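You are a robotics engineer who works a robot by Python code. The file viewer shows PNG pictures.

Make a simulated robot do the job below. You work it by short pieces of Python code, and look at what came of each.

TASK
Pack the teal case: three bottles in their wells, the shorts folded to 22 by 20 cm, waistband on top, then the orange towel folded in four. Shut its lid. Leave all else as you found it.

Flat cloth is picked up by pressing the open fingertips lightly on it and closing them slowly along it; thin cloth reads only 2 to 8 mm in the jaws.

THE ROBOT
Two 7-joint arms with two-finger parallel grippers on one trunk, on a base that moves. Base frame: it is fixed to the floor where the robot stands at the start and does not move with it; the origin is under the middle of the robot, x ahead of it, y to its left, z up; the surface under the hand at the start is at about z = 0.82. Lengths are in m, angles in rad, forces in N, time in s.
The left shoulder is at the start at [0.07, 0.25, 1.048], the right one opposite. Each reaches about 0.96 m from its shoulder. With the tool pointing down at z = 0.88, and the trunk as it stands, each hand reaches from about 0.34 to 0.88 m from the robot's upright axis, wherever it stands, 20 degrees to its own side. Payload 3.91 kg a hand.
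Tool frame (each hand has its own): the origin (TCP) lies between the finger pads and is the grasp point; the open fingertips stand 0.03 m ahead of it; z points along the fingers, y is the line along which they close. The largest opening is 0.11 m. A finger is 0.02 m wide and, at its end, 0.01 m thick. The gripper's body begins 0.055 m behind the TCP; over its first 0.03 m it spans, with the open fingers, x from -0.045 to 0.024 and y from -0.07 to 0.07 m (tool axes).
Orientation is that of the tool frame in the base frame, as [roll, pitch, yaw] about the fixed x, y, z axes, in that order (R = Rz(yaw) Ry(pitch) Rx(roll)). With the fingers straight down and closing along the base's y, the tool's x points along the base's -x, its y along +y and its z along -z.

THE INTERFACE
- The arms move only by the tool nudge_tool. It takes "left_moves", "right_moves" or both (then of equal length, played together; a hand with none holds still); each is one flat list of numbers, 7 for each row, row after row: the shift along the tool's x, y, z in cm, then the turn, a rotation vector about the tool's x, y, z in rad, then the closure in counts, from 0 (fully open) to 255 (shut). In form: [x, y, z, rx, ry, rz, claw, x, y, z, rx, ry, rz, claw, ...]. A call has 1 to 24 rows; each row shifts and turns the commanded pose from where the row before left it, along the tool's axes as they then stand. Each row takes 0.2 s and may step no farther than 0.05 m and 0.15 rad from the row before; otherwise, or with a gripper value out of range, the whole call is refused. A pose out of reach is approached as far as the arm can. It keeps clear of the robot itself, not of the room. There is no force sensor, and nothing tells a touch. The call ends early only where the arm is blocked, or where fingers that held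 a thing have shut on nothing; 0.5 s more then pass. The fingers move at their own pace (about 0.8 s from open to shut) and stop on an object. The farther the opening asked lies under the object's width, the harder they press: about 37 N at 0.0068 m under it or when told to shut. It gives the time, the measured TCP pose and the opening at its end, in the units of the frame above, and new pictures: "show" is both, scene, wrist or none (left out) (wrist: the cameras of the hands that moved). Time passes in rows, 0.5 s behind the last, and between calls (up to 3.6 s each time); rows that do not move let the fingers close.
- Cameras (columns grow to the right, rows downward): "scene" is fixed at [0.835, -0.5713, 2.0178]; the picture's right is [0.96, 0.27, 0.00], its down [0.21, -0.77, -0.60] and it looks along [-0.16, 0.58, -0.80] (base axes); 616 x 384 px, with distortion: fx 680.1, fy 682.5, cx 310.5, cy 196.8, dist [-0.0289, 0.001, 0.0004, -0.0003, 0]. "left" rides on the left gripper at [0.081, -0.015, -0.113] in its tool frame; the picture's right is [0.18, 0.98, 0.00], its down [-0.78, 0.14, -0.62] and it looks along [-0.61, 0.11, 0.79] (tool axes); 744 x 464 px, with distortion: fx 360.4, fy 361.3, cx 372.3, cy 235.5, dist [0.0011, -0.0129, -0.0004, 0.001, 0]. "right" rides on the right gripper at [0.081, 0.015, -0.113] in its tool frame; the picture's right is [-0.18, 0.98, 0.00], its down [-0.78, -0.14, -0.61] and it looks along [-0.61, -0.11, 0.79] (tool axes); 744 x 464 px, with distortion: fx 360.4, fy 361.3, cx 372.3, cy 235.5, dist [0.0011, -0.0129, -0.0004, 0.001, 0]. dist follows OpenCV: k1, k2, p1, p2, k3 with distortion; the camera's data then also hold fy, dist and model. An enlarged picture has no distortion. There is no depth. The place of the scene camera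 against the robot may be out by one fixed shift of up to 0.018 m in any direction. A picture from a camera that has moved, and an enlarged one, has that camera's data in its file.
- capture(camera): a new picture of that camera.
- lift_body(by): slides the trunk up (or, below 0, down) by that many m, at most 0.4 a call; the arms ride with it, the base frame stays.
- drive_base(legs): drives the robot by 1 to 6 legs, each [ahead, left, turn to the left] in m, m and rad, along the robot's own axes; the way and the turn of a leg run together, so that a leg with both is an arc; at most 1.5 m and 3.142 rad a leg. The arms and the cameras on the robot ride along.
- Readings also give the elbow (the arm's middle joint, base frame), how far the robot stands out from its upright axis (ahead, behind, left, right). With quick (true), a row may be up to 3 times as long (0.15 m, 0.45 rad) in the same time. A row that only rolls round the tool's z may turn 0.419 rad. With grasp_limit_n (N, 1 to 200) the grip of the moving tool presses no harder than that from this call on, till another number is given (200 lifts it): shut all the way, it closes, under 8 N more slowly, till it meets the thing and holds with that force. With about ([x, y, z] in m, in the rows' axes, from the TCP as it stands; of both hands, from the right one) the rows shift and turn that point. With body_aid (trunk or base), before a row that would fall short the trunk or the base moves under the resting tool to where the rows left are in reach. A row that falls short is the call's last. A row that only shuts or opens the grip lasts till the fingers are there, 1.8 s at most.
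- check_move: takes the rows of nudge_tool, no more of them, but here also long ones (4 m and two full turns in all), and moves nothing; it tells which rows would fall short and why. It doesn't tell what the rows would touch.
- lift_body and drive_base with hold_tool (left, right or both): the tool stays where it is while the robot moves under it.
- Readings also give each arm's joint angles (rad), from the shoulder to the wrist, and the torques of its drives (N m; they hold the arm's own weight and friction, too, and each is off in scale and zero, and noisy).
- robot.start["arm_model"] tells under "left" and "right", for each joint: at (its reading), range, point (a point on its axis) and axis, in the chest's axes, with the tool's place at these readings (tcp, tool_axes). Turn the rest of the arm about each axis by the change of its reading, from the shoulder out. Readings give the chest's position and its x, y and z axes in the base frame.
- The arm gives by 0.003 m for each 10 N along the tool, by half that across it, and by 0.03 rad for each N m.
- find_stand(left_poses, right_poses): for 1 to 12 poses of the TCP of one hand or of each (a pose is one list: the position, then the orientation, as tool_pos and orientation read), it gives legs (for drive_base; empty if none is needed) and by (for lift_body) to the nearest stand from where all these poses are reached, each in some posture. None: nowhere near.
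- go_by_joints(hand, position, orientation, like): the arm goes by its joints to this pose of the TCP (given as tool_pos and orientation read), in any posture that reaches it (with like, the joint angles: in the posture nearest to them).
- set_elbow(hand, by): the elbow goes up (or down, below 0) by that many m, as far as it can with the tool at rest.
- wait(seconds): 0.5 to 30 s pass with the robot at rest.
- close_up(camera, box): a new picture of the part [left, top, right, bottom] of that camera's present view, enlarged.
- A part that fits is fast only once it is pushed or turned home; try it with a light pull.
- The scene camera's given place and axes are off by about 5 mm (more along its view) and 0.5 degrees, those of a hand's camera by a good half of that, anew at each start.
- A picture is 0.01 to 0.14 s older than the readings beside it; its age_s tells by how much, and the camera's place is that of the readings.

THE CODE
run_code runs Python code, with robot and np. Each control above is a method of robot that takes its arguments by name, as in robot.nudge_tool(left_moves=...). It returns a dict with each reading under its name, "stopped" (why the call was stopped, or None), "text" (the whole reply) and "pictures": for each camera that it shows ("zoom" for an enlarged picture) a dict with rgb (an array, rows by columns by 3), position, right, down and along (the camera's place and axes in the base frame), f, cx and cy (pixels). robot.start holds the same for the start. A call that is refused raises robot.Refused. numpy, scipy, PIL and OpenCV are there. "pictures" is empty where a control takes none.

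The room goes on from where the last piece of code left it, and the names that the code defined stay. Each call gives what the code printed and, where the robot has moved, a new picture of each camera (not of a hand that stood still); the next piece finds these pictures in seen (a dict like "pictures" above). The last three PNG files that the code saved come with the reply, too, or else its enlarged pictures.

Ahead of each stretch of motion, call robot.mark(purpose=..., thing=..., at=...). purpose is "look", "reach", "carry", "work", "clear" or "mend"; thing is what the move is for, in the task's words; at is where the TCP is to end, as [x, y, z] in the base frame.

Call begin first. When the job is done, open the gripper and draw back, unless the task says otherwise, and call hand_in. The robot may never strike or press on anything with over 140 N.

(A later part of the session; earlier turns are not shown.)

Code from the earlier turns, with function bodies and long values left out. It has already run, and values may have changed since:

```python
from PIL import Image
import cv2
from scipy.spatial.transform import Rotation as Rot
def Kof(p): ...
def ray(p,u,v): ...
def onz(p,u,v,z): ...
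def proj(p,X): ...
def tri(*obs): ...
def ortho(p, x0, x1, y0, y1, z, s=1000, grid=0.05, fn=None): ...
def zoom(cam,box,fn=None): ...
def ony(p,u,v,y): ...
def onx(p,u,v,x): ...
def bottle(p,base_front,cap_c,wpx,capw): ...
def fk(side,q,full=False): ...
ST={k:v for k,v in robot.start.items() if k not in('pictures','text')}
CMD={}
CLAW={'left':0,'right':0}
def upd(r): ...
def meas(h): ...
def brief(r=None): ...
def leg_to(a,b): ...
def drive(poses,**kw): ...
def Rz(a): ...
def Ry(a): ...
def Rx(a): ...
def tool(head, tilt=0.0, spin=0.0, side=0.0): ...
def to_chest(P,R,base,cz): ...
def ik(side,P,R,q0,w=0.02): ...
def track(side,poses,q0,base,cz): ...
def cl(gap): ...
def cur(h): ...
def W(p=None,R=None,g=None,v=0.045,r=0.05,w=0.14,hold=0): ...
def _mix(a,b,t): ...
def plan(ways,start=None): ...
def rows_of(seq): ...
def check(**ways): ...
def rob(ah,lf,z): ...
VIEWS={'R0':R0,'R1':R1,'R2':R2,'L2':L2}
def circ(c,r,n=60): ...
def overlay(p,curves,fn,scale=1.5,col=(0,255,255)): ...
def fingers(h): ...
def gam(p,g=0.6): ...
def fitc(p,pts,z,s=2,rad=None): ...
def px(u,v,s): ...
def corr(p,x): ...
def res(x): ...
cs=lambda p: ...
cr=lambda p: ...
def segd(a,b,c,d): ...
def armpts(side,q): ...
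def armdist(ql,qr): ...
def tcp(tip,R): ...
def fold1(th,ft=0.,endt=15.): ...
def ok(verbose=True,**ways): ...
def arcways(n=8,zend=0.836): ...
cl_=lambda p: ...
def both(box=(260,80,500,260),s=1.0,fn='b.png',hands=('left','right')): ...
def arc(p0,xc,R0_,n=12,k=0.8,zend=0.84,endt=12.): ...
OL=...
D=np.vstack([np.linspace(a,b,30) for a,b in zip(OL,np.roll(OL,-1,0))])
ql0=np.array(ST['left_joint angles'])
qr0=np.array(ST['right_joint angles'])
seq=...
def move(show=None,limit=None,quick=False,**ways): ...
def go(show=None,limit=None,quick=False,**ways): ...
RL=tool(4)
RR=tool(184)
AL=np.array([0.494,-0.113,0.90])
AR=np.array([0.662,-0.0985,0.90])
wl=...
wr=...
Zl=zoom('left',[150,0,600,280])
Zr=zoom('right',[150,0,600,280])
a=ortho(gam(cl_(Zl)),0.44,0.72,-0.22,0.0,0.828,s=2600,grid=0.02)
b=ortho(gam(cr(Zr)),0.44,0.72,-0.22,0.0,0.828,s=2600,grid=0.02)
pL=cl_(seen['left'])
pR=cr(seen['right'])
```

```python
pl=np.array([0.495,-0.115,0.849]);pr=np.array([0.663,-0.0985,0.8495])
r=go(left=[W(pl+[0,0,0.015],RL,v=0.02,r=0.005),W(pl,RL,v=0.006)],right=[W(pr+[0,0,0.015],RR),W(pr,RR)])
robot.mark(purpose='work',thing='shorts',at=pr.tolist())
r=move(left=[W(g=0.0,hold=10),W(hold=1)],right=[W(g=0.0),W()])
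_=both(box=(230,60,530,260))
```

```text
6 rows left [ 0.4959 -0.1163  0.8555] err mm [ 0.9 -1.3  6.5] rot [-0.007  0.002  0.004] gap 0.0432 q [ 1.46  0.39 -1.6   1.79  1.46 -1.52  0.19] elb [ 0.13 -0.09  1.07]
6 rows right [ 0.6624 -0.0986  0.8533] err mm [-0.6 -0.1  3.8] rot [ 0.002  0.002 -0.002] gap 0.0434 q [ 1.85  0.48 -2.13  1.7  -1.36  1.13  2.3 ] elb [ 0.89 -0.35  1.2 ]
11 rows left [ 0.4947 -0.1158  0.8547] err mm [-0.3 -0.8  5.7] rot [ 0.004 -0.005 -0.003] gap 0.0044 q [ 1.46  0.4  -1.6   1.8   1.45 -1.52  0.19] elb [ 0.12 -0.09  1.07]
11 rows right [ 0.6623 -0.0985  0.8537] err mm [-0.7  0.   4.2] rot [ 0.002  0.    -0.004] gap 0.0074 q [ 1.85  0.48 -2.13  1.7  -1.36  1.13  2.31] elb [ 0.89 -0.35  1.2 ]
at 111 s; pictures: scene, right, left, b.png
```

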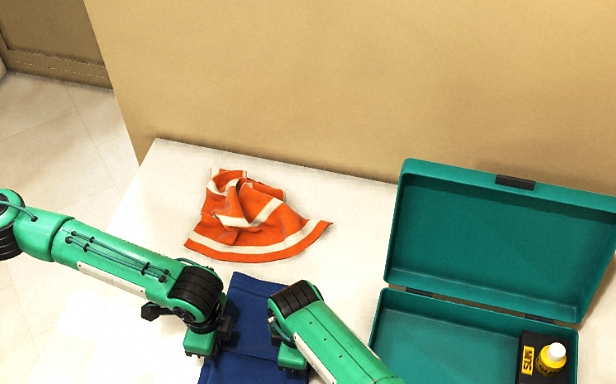

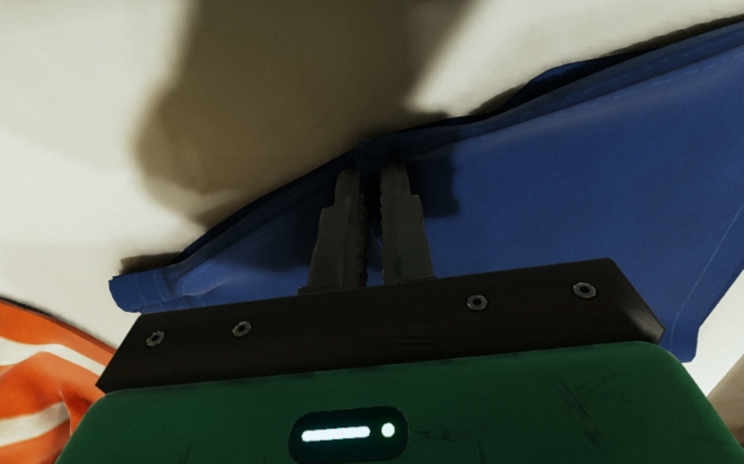

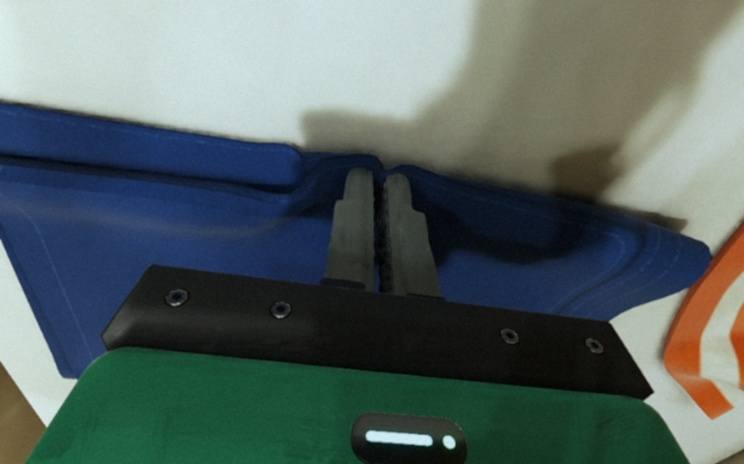

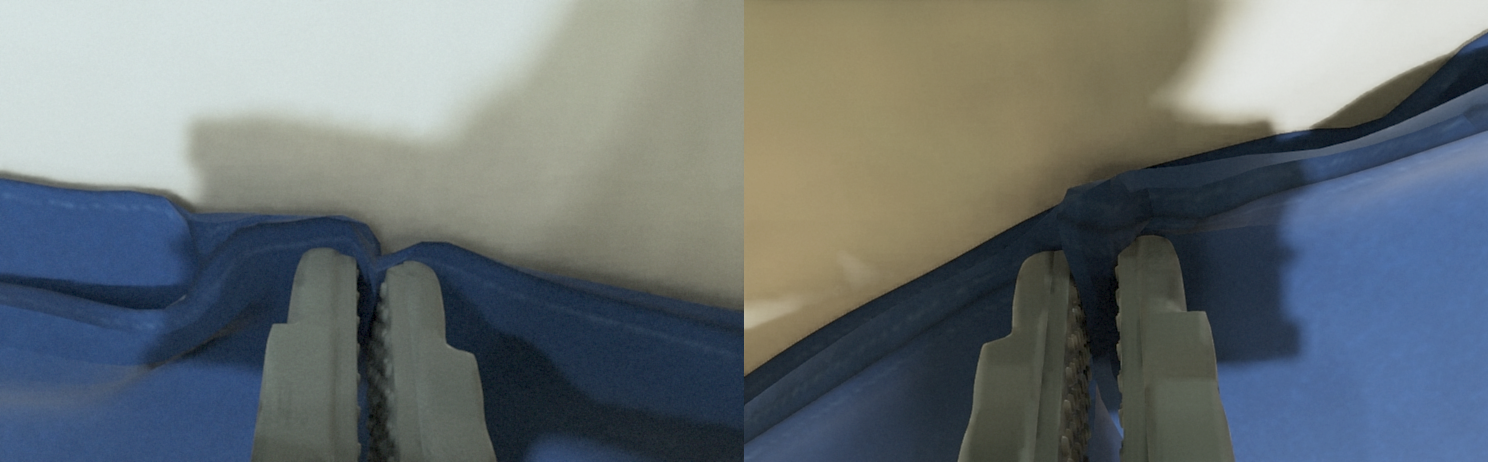

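```python
Zl2=zoom('left',[0,40,744,400]);Zr2=zoom('right',[0,0,744,400])
a=ortho(gam(cl_(Zl2),0.5),0.44,0.62,-0.33,0.09,0.826,s=2200,grid=0.02);b=ortho(gam(cr(Zr2),0.5),0.56,0.74,-0.33,0.09,0.826,s=2200,grid=0.02)
c=ortho(gam(pR,0.5),0.56,0.74,-0.33,0.09,0.826,s=2200,grid=0.02);d=ortho(gam(pL,0.5),0.44,0.62,-0.33,0.09,0.826,s=2200,grid=0.02)
Image.fromarray(np.hstack([d,a,c,b])).save('o1.png')
ZS=zoom('scene',[170,240,340,384]);overlay(gam(ZS,0.6),[],'ov.png',2)
z=zoom('right',[300,110,450,210]);overlay(gam(z,0.45),[],'ov2.png',1.5)
```

```text
at 111 s; pictures: o1.png, ov.png, ov2.png
```

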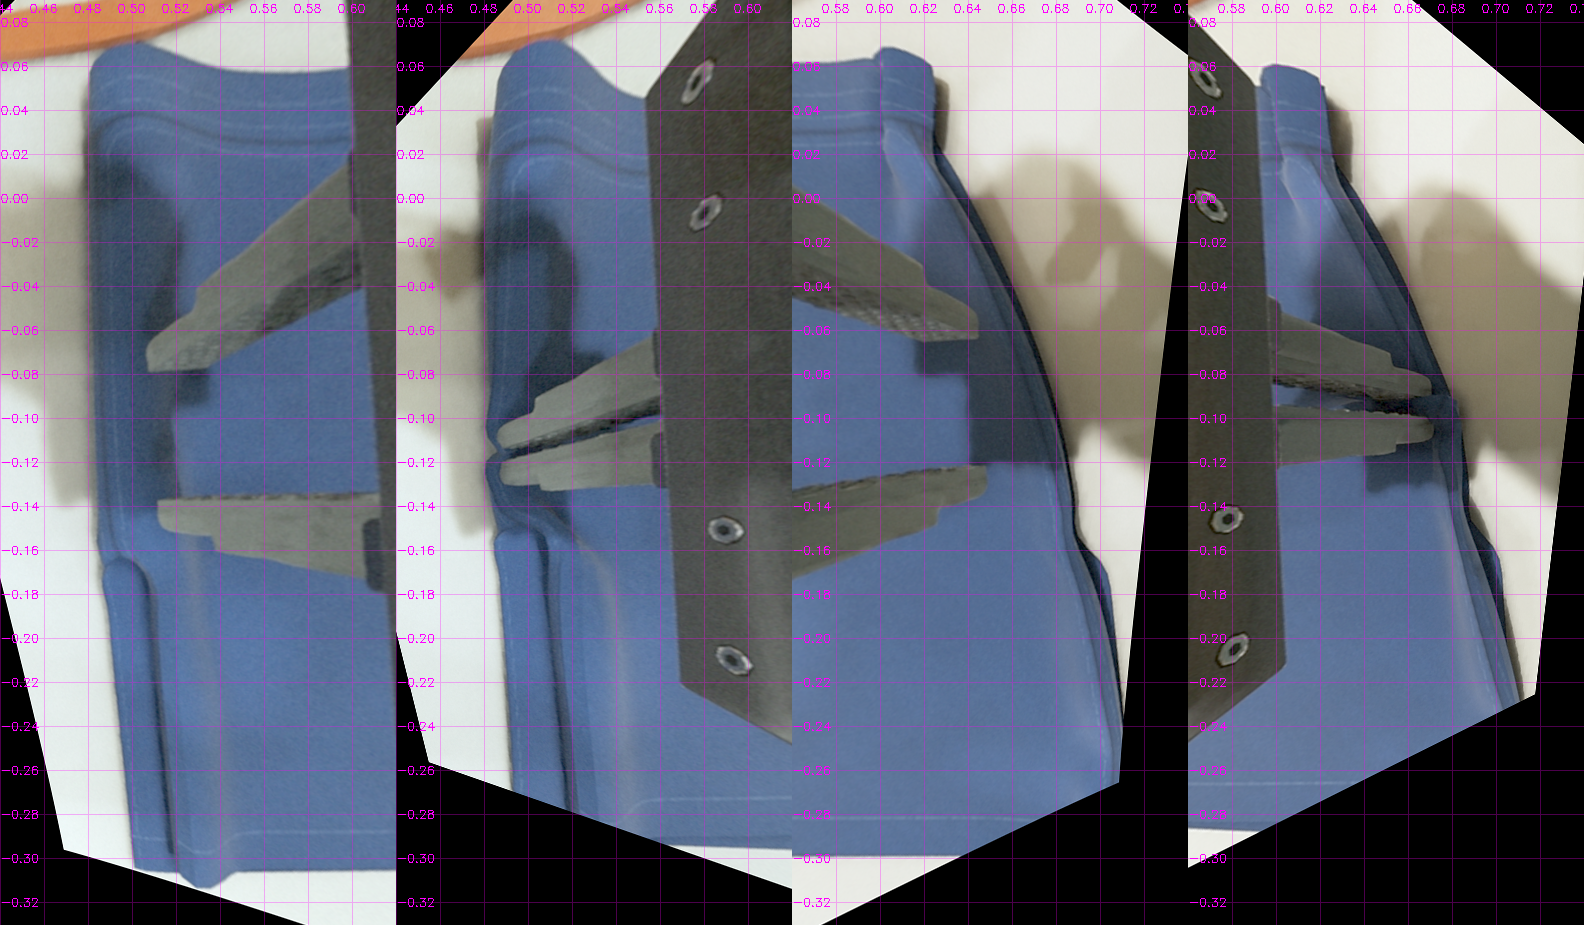

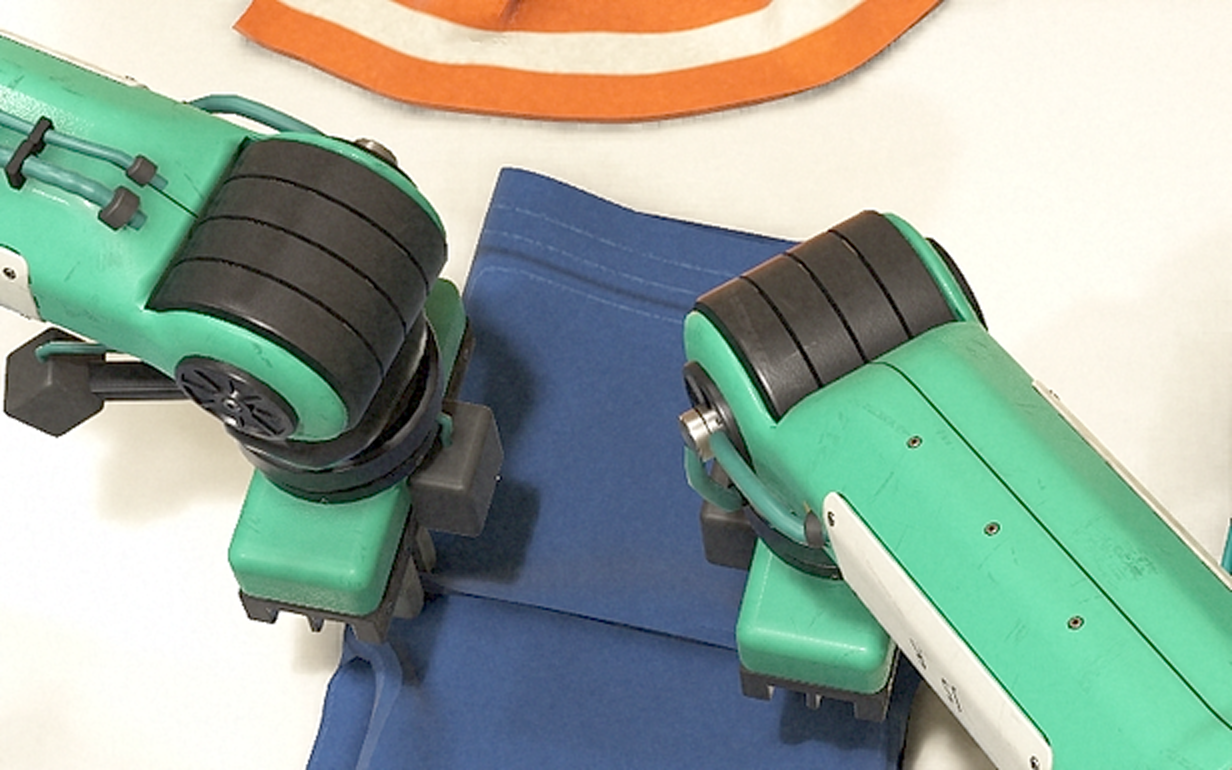

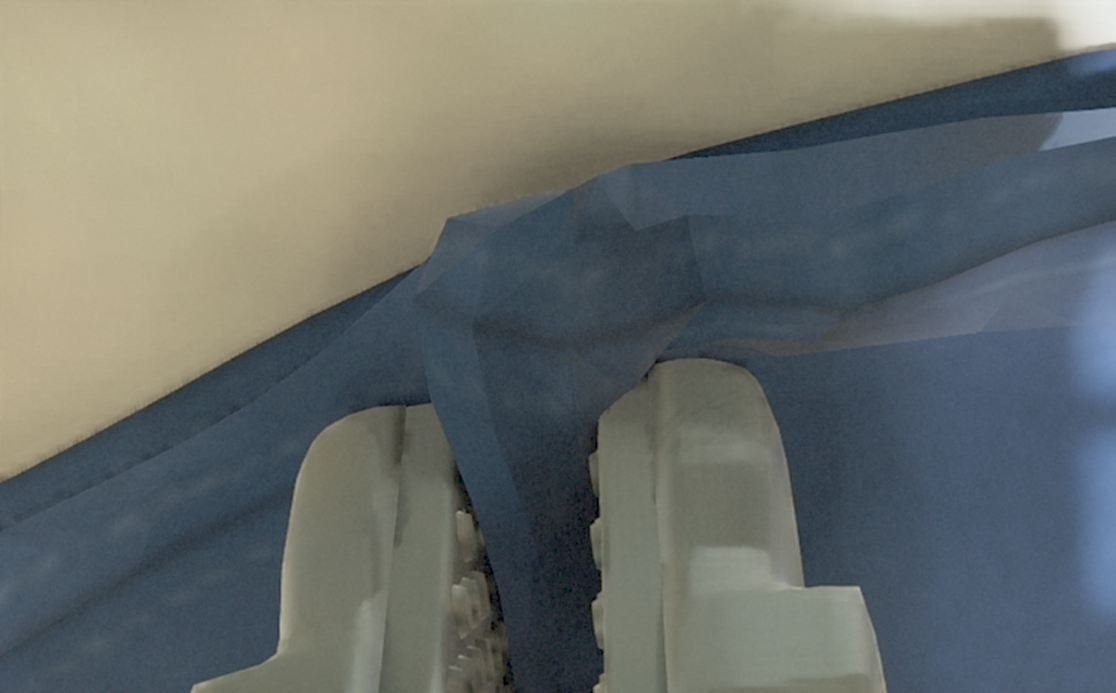

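```python
robot.mark(purpose='carry',thing='shorts',at=[0.99,-0.17,0.87])
pl=CMD['left'][0];pr=CMD['right'][0]
r=go(left=[W(pl+[0,0,0.12],RL,v=0.02)],right=[W(pr+[0,0,0.12],RR)])
_=both(box=(100,0,650,340))
```

```text
8 rows left [ 0.4948 -0.1157  0.9706] err mm [-0.2 -0.7  1.6] rot [ 0.002 -0.004 -0.005] gap 0.0022 q [ 1.62  0.4  -1.49  1.8   1.63 -1.66  0.2 ] elb [ 0.13 -0.09  1.13]
8 rows right [ 0.6624 -0.0985  0.97  ] err mm [-0.6  0.   0.5] rot [-0.002  0.002 -0.004] gap 0.0042 q [ 2.01  0.52 -2.03  1.7  -1.21  1.3   2.26] elb [ 0.89 -0.38  1.25]
at 113 s; pictures: scene, right, left, b.png
```

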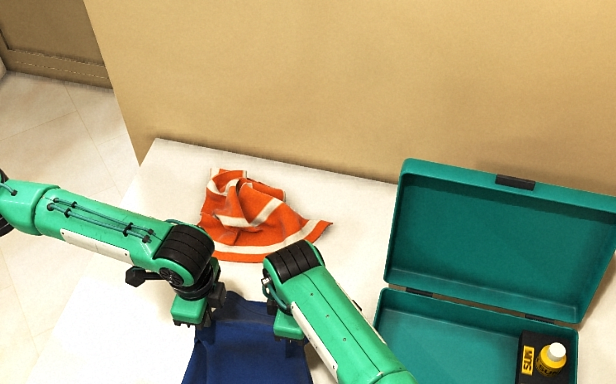

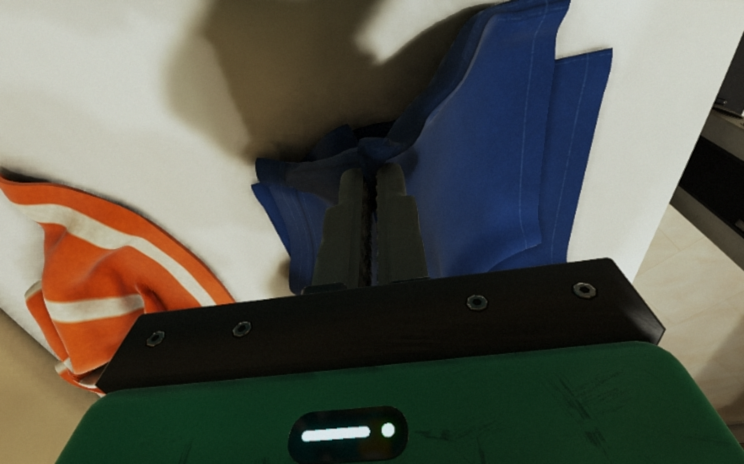

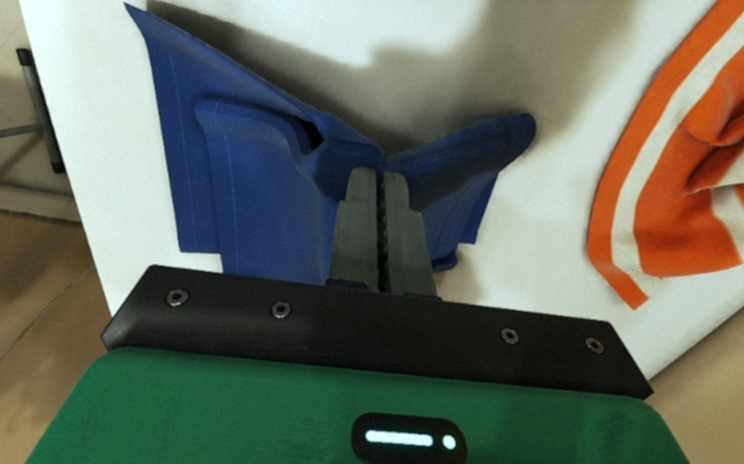

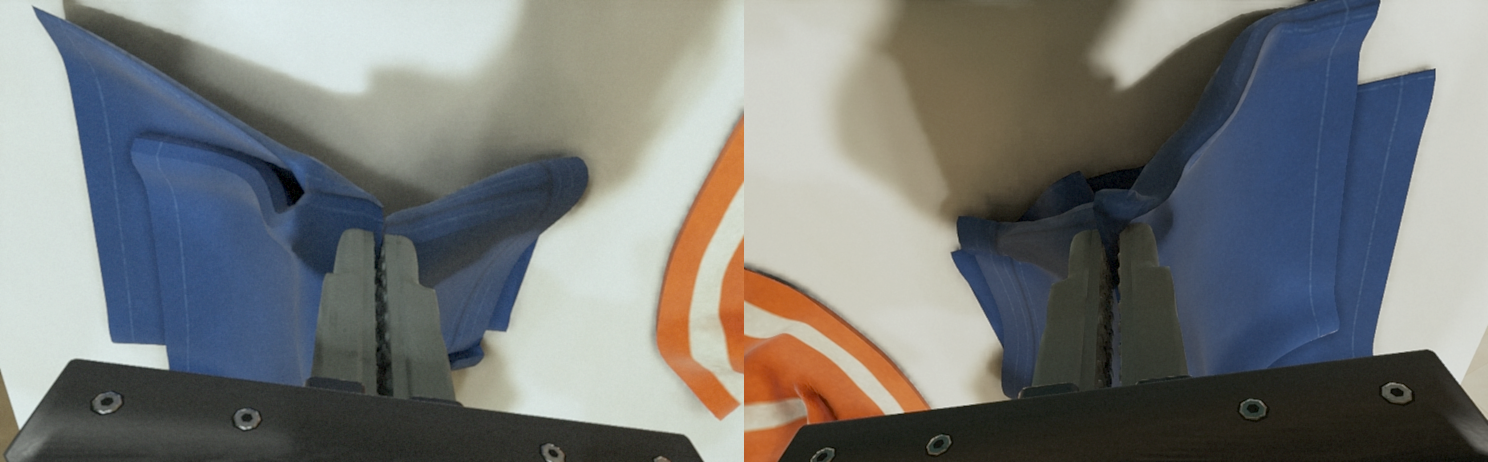

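```python
ZS=zoom('scene',[150,250,350,384]);overlay(gam(ZS,0.55),[],'ov.png',2)
Zl=zoom('left',[100,0,560,290]);Zr=zoom('right',[220,0,660,300])
Image.fromarray(cv2.resize(np.vstack([gam(Zl,0.5)['rgb'],gam(Zr,0.5)['rgb']]),None,fx=1.5,fy=1.5,interpolation=cv2.INTER_CUBIC)).save('b.png')
a=ortho(gam(cl_(Zl),0.5),0.40,0.76,-0.33,0.07,0.823,s=2000,grid=0.02);b=ortho(gam(cr(Zr),0.5),0.40,0.76,-0.33,0.07,0.823,s=2000,grid=0.02)
Image.fromarray(np.hstack([a,b])).save('o1.png')
```

```text
at 113 s; pictures: ov.png, b.png, o1.png
```

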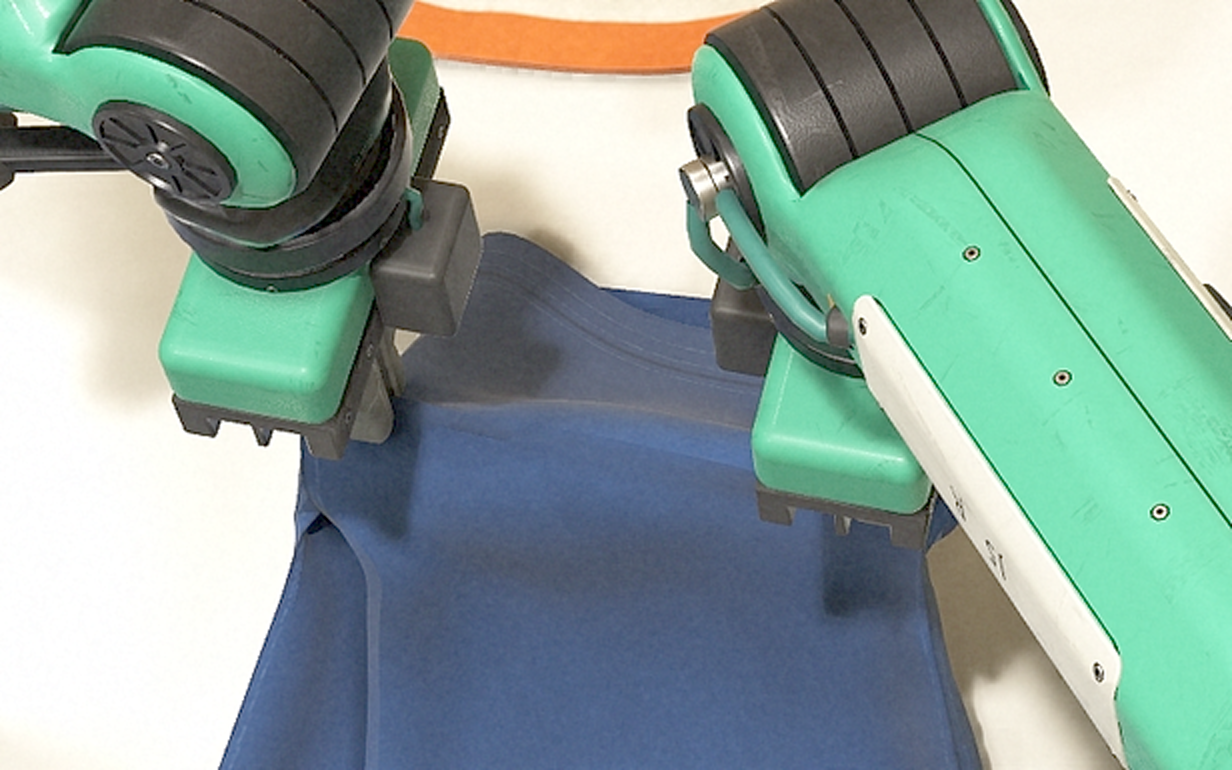

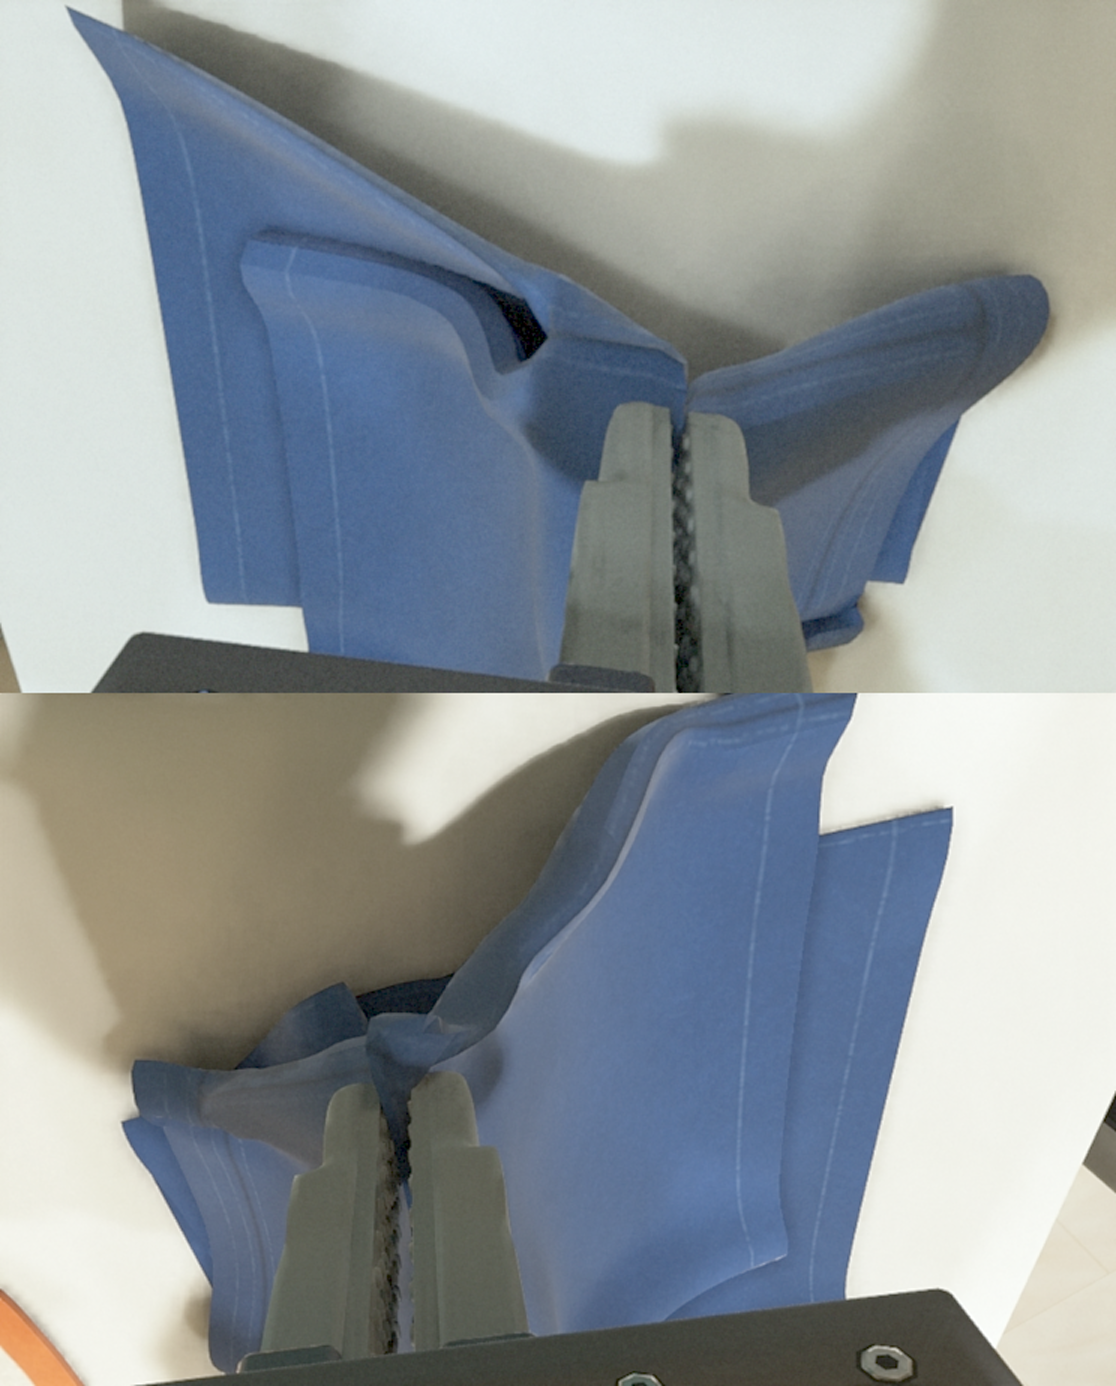

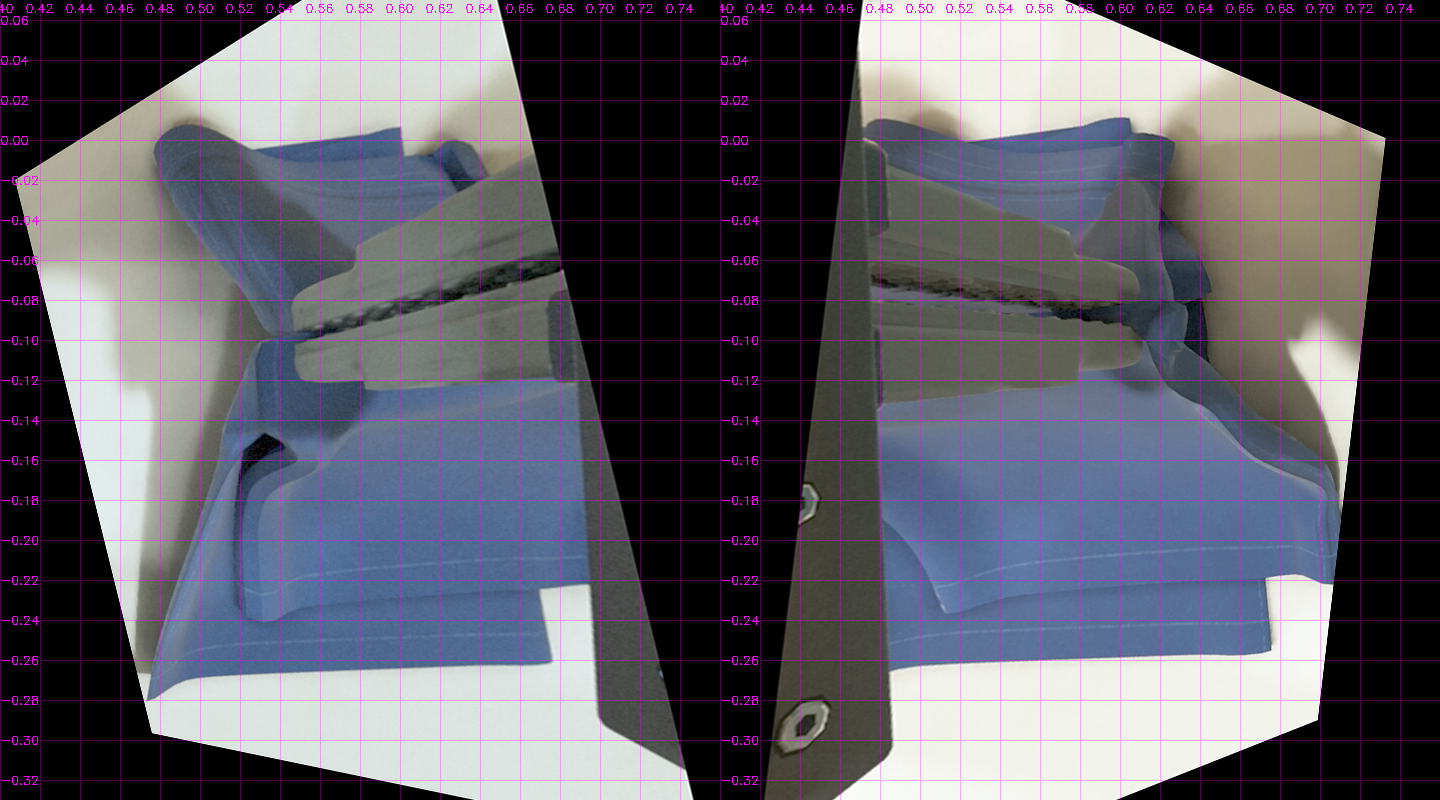

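```python
robot.mark(purpose='mend',thing='shorts',at=[0.645,-0.14,0.87])
pl=CMD['left'][0];pr=CMD['right'][0]
def dn(p,R): return [W(p+[-0.008,-0.026,-0.05],R,v=0.018,r=0.04),W(p+[-0.018,-0.04,-0.102],R,v=0.018)]
r=go(left=dn(pl,RL),right=dn(pr,RR))
Zl=zoom('left',[100,0,744,400]);Zr=zoom('right',[0,0,660,400])
a=ortho(gam(cl_(Zl),0.5),0.40,0.76,-0.33,0.07,0.825,s=2000,grid=0.02);b=ortho(gam(cr(Zr),0.5),0.40,0.76,-0.33,0.07,0.825,s=2000,grid=0.02)
Image.fromarray(np.hstack([a,b])).save('o1.png')
ZS=zoom('scene',[150,250,350,384]);overlay(gam(ZS,0.55),[],'ov.png',2)
```

```text
8 rows left [ 0.4771 -0.1558  0.8695] err mm [ 0.1 -0.8  2.5] rot [ 0.002 -0.005 -0.005] gap 0.0022 q [ 1.49  0.44 -1.6   1.94  1.47 -1.53  0.3 ] elb [ 0.11 -0.09  1.08]
8 rows right [ 0.6445 -0.1387  0.8674] err mm [-0.5 -0.2 -0.1] rot [ 0.001  0.    -0.004] gap 0.0042 q [ 1.91  0.51 -2.13  1.85 -1.38  1.13  2.42] elb [ 0.9  -0.36  1.21]
at 115 s; pictures: scene, right, left, o1.png, ov.png
```

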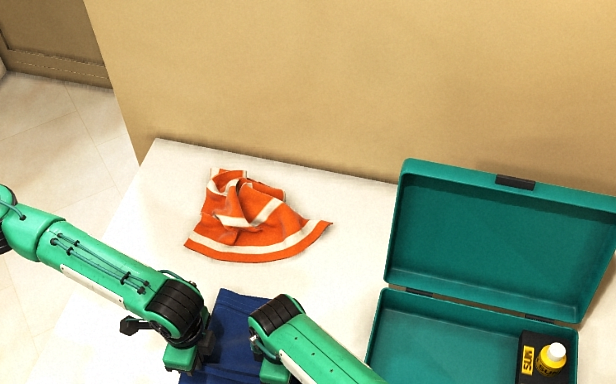

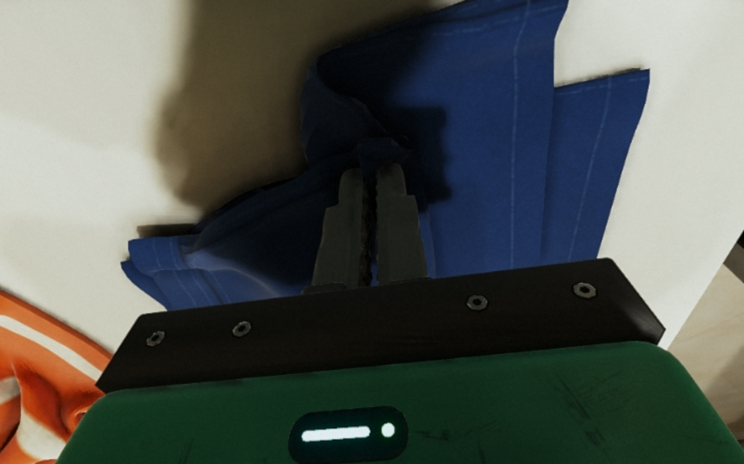

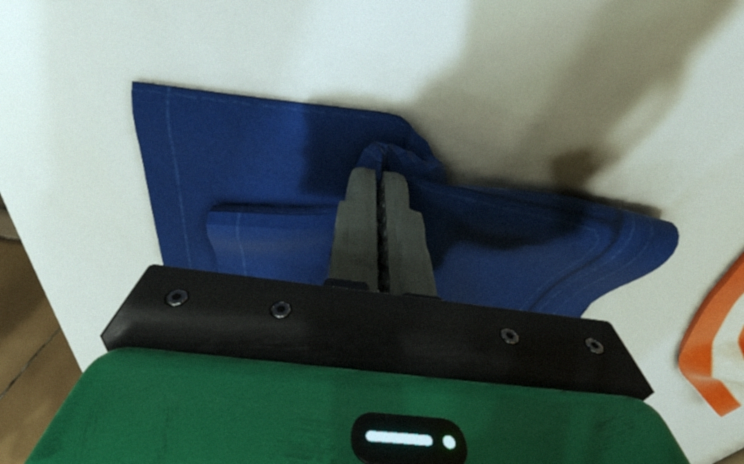

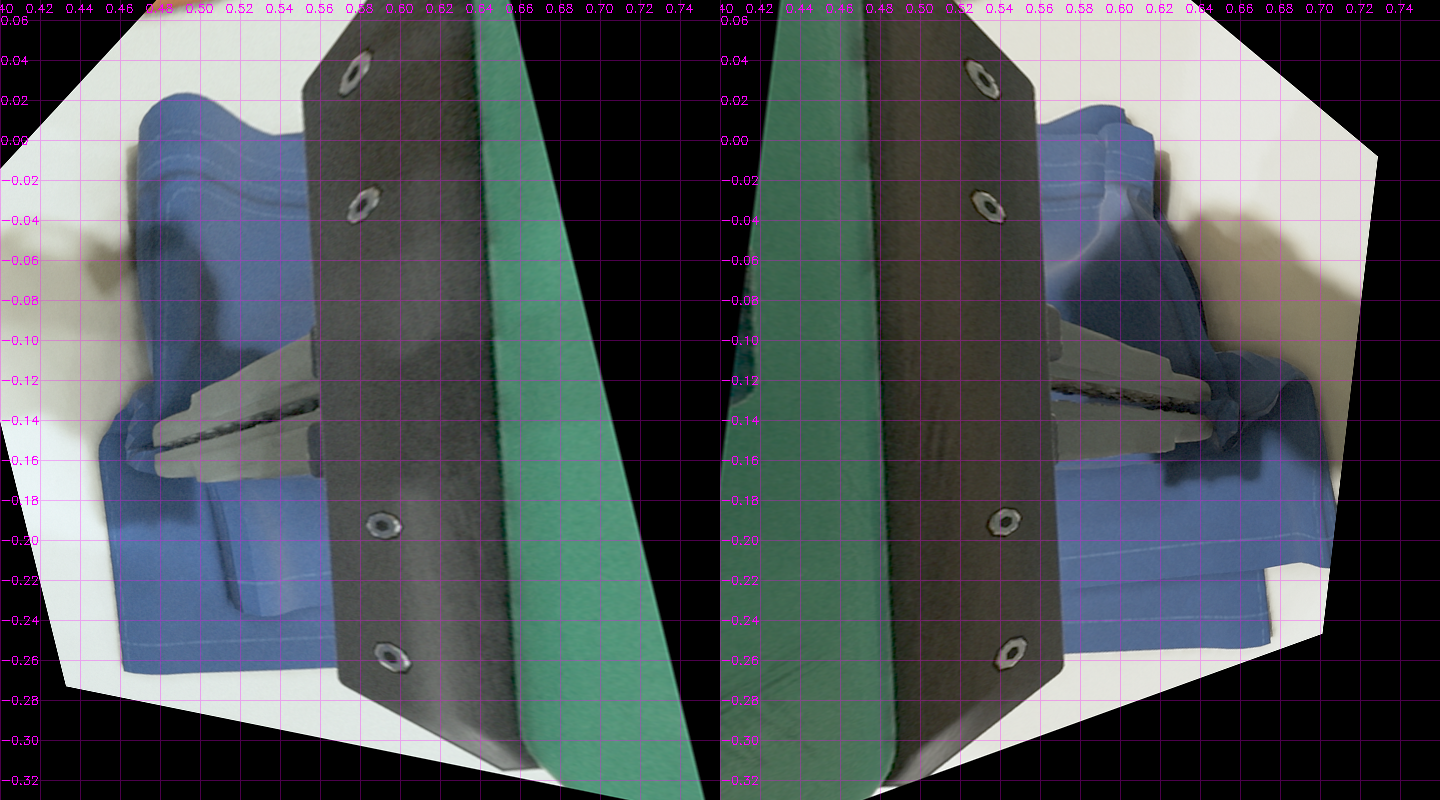

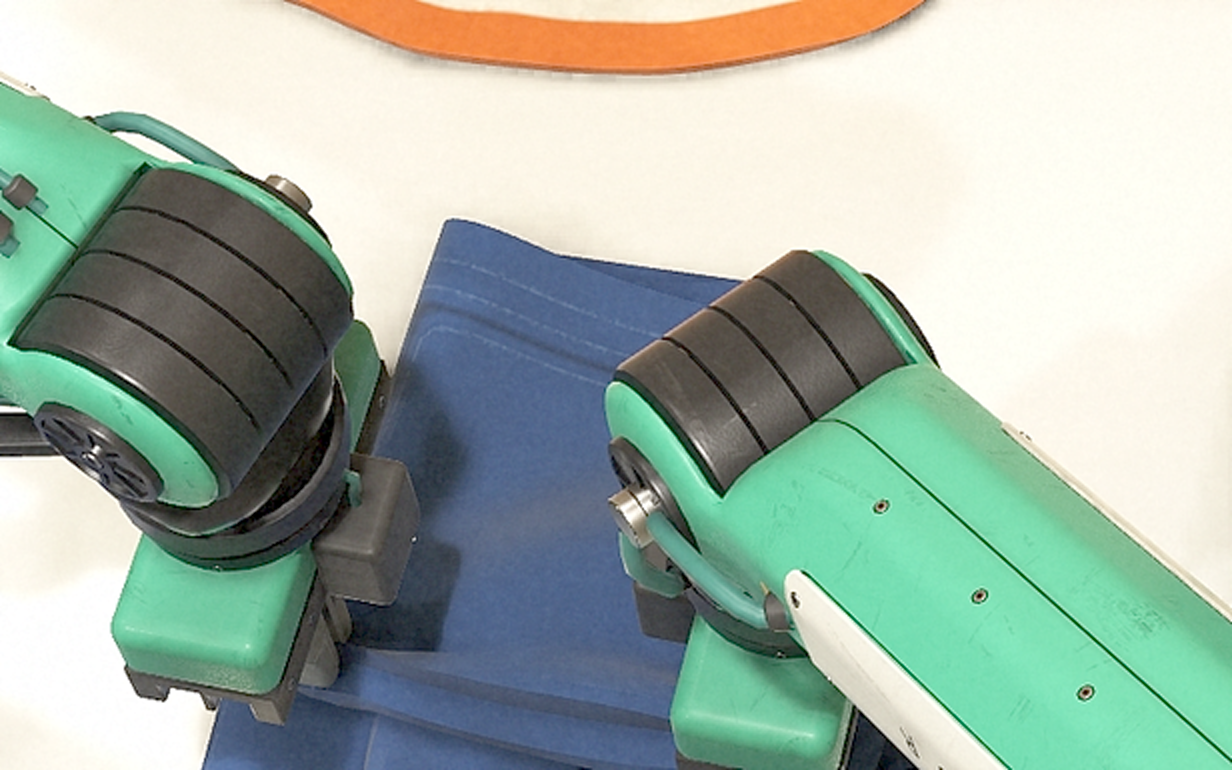

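```python
pl=CMD['left'][0];pr=CMD['right'][0]
RL2=tool(0,8);RR2=tool(180,8)
tl=np.array([0.483,-0.014,0.875]);tr=np.array([0.592,-0.014,0.875])
wl=[W(pl+[-0.008,0.006,0],RL,v=0.012,r=0),W(g=0.025,hold=2),W(pl+[-0.008,0.01,0.06],RL,g=0.04,v=0.03,r=0.04),W(tcp(tl,RL2),RL2,g=0.066,v=0.035)]
wr=[W(pr+[-0.012,0.016,0],RR),W(g=0.025),W(pr+[-0.012,0.02,0.06],RR,g=0.04),W(tcp(tr,RR2),RR2,g=0.066)]
r=go(left=wl,right=wr)
def two(x0,x1,y0,y1,z,s=2500,bl=(100,0,700,380),br=(50,0,650,380),g=0.5,fn='o1.png'):
    Zl=zoom('left',bl);Zr=zoom('right',br)
    a=ortho(gam(cl_(Zl),g),x0,x1,y0,y1,z,s=s,grid=0.02);b=ortho(gam(cr(Zr),g),x0,x1,y0,y1,z,s=s,grid=0.02)
    Image.fromarray(np.hstack([a,b])).save(fn);return Zl,Zr
_=two(0.42,0.70,-0.2,0.07,0.828)
_=both(box=(200,20,560,250))
```

```text
12 rows left [ 0.4792 -0.0144  0.9068] err mm [ 0.4 -0.4  2.1] rot [ 0.002 -0.001  0.004] gap 0.0661 q [ 1.51  0.49 -1.51  1.62  1.54 -1.46 -0.15] elb [ 0.09 -0.1   1.09]
12 rows right [ 0.5951 -0.0138  0.9046] err mm [-1.1  0.2 -0.1] rot [ 0.002 -0.004 -0.002] gap 0.0662 q [ 1.81  0.31 -1.98  1.39 -1.17  1.2   2.24] elb [ 0.83 -0.3   1.19]
at 119 s; pictures: scene, right, left, o1.png, b.png
```

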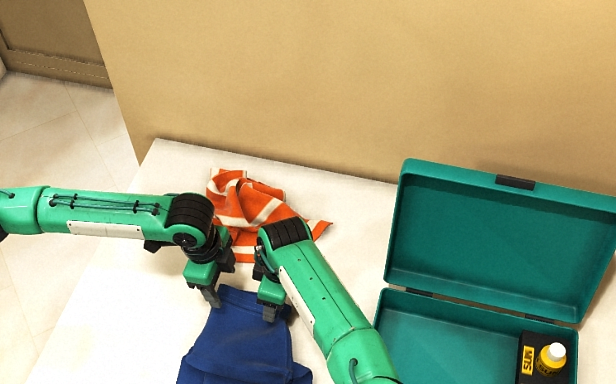

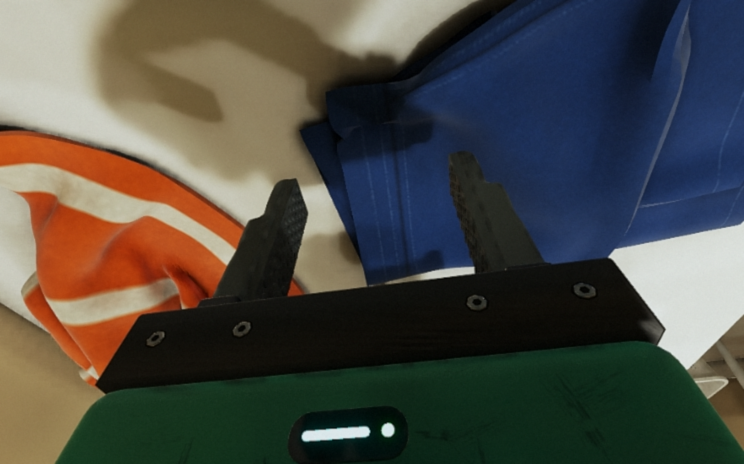

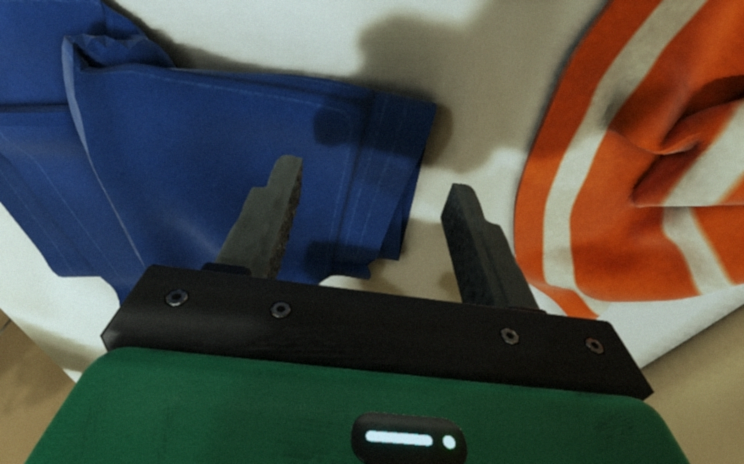

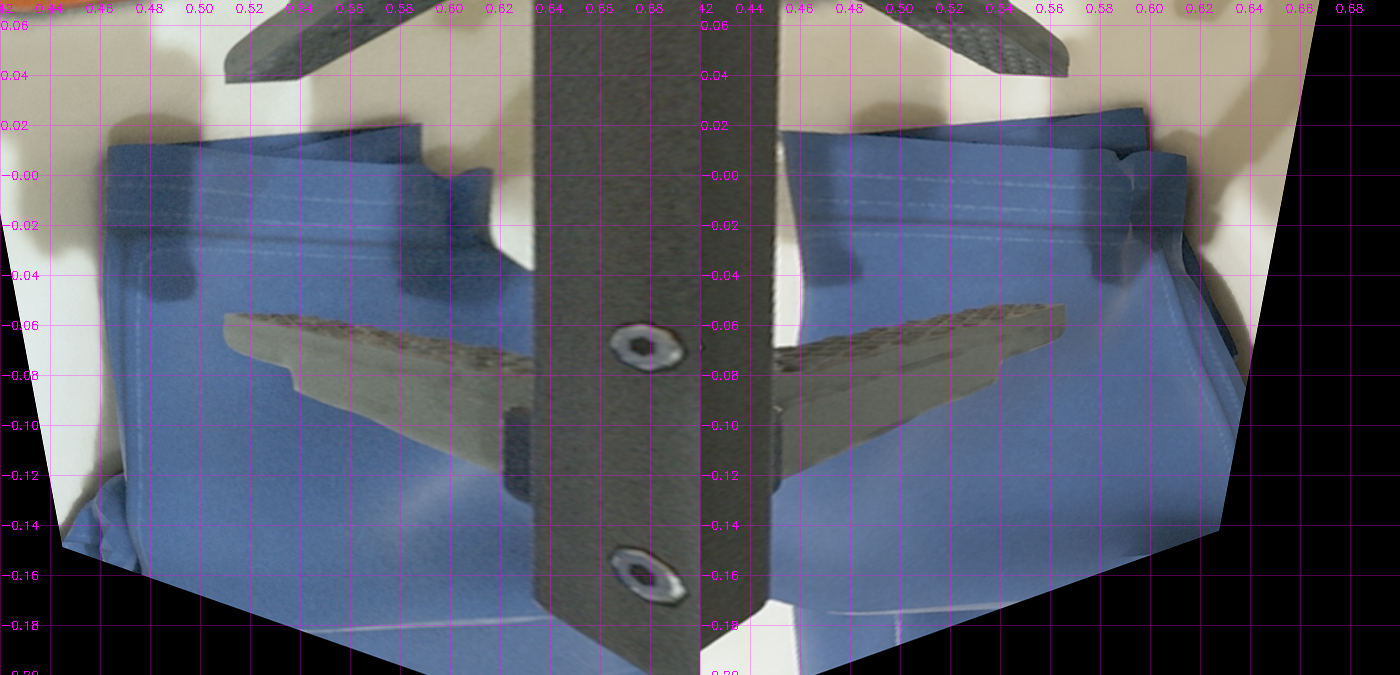

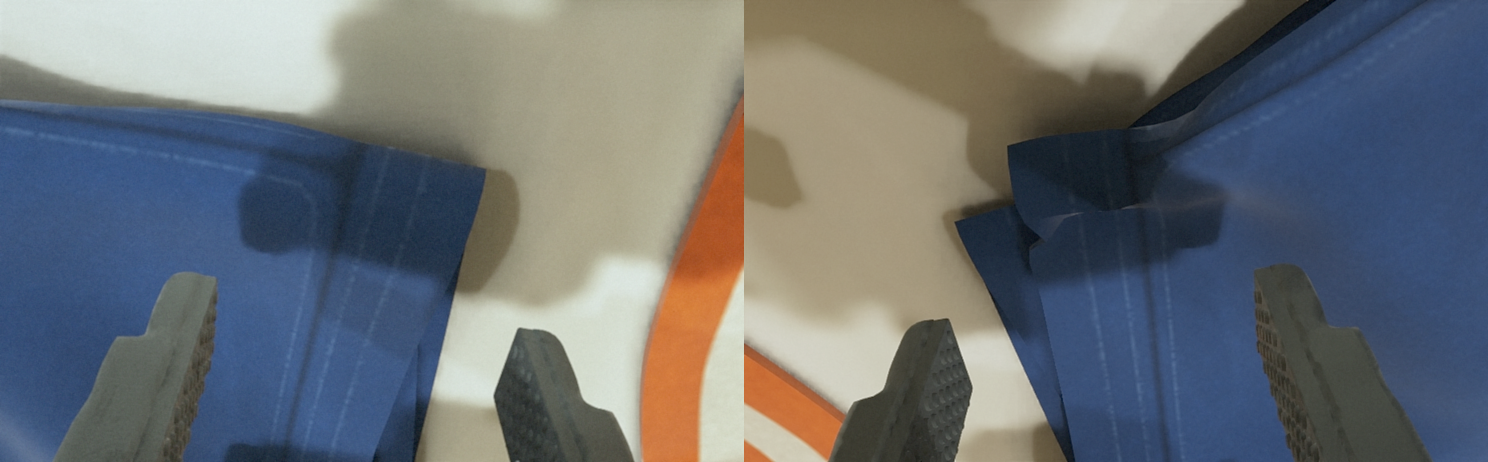

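```python
robot.mark(purpose='mend',thing='shorts',at=[0.60,0.0,0.86])
t=np.array([0.612,-0.003,0.8195])
r=go(right=[W(tcp(t+[0,0,0.02],RR2),RR2,g=0.036,v=0.02,r=0.008),W(tcp(t,RR2),RR2,v=0.008,r=0),W(tcp(t+[0,-0.013,0.0005],RR2),RR2,g=0,v=0.0024,r=0),W(hold=1)])
z=zoom('right',[230,80,530,267]);overlay(gam(z,0.5),[],'ov.png',1.5)
```

```text
14 rows right [ 0.6151 -0.0146  0.8526] err mm [-1.1  1.4  2.9] rot [ 0.002  0.003 -0.002] gap 0.0029 q [ 1.74  0.33 -2.01  1.38 -1.21  1.14  2.2 ] elb [ 0.84 -0.31  1.16]
at 122 s; pictures: scene, right, ov.png
```

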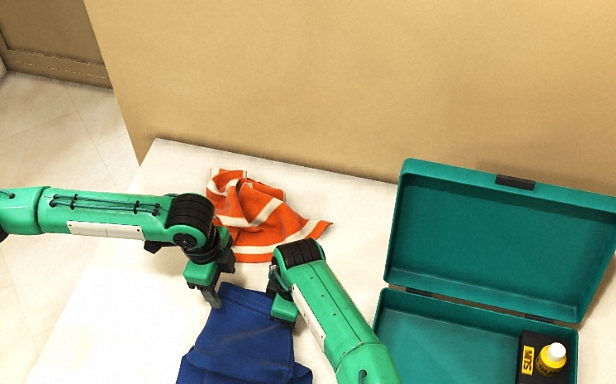

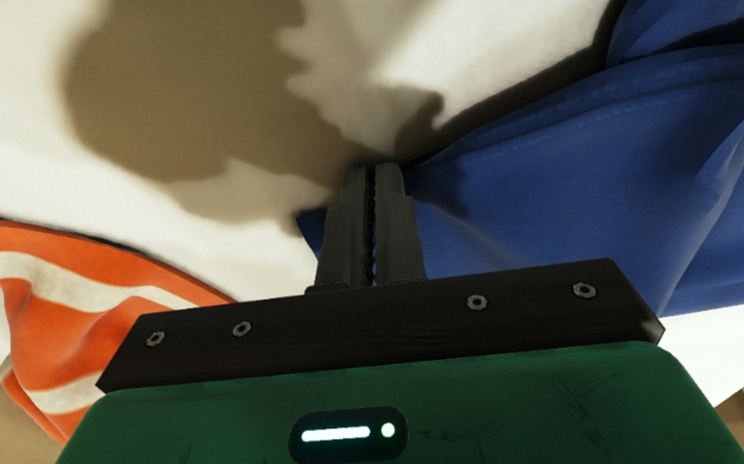

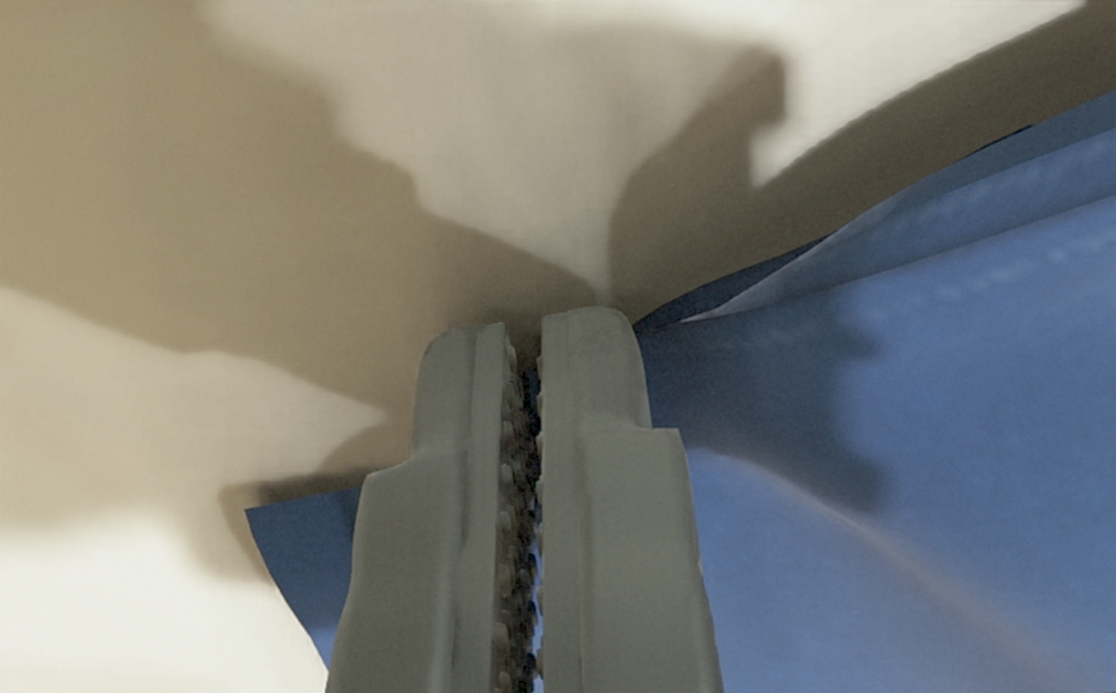

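```python
print('lower corner',onz(cr(z),*px(246,510,1.5),0.828))
pr=CMD['right'][0]
r=go(right=[W(pr+[-0.004,0.004,0.016],RR2,v=0.012,r=0.006),W(pr+[-0.016,0.019,0.015],RR2,v=0.01,r=0),W(pr+[-0.016,0.030,0.016],RR2,g=0.026,v=0.005,r=0.004),W(pr+[-0.018,0.032,0.04],RR2,g=0.04,v=0.015,r=0.01),W(tcp([0.587,-0.002,0.868],RR2),RR2,g=0.066,v=0.02)])
_=two(0.42,0.70,-0.2,0.07,0.828)
_=both(box=(200,20,560,250))
```

```text
lower corner [0.60074719 0.02727862 0.828     ]
11 rows right [ 0.5908 -0.0022  0.897 ] err mm [-0.4 -0.2 -0.7] rot [-0.004 -0.002 -0.001] gap 0.0659 q [ 1.79  0.28 -1.98  1.34 -1.16  1.2   2.21] elb [ 0.82 -0.3   1.19]
at 125 s; pictures: scene, right, o1.png, b.png
```

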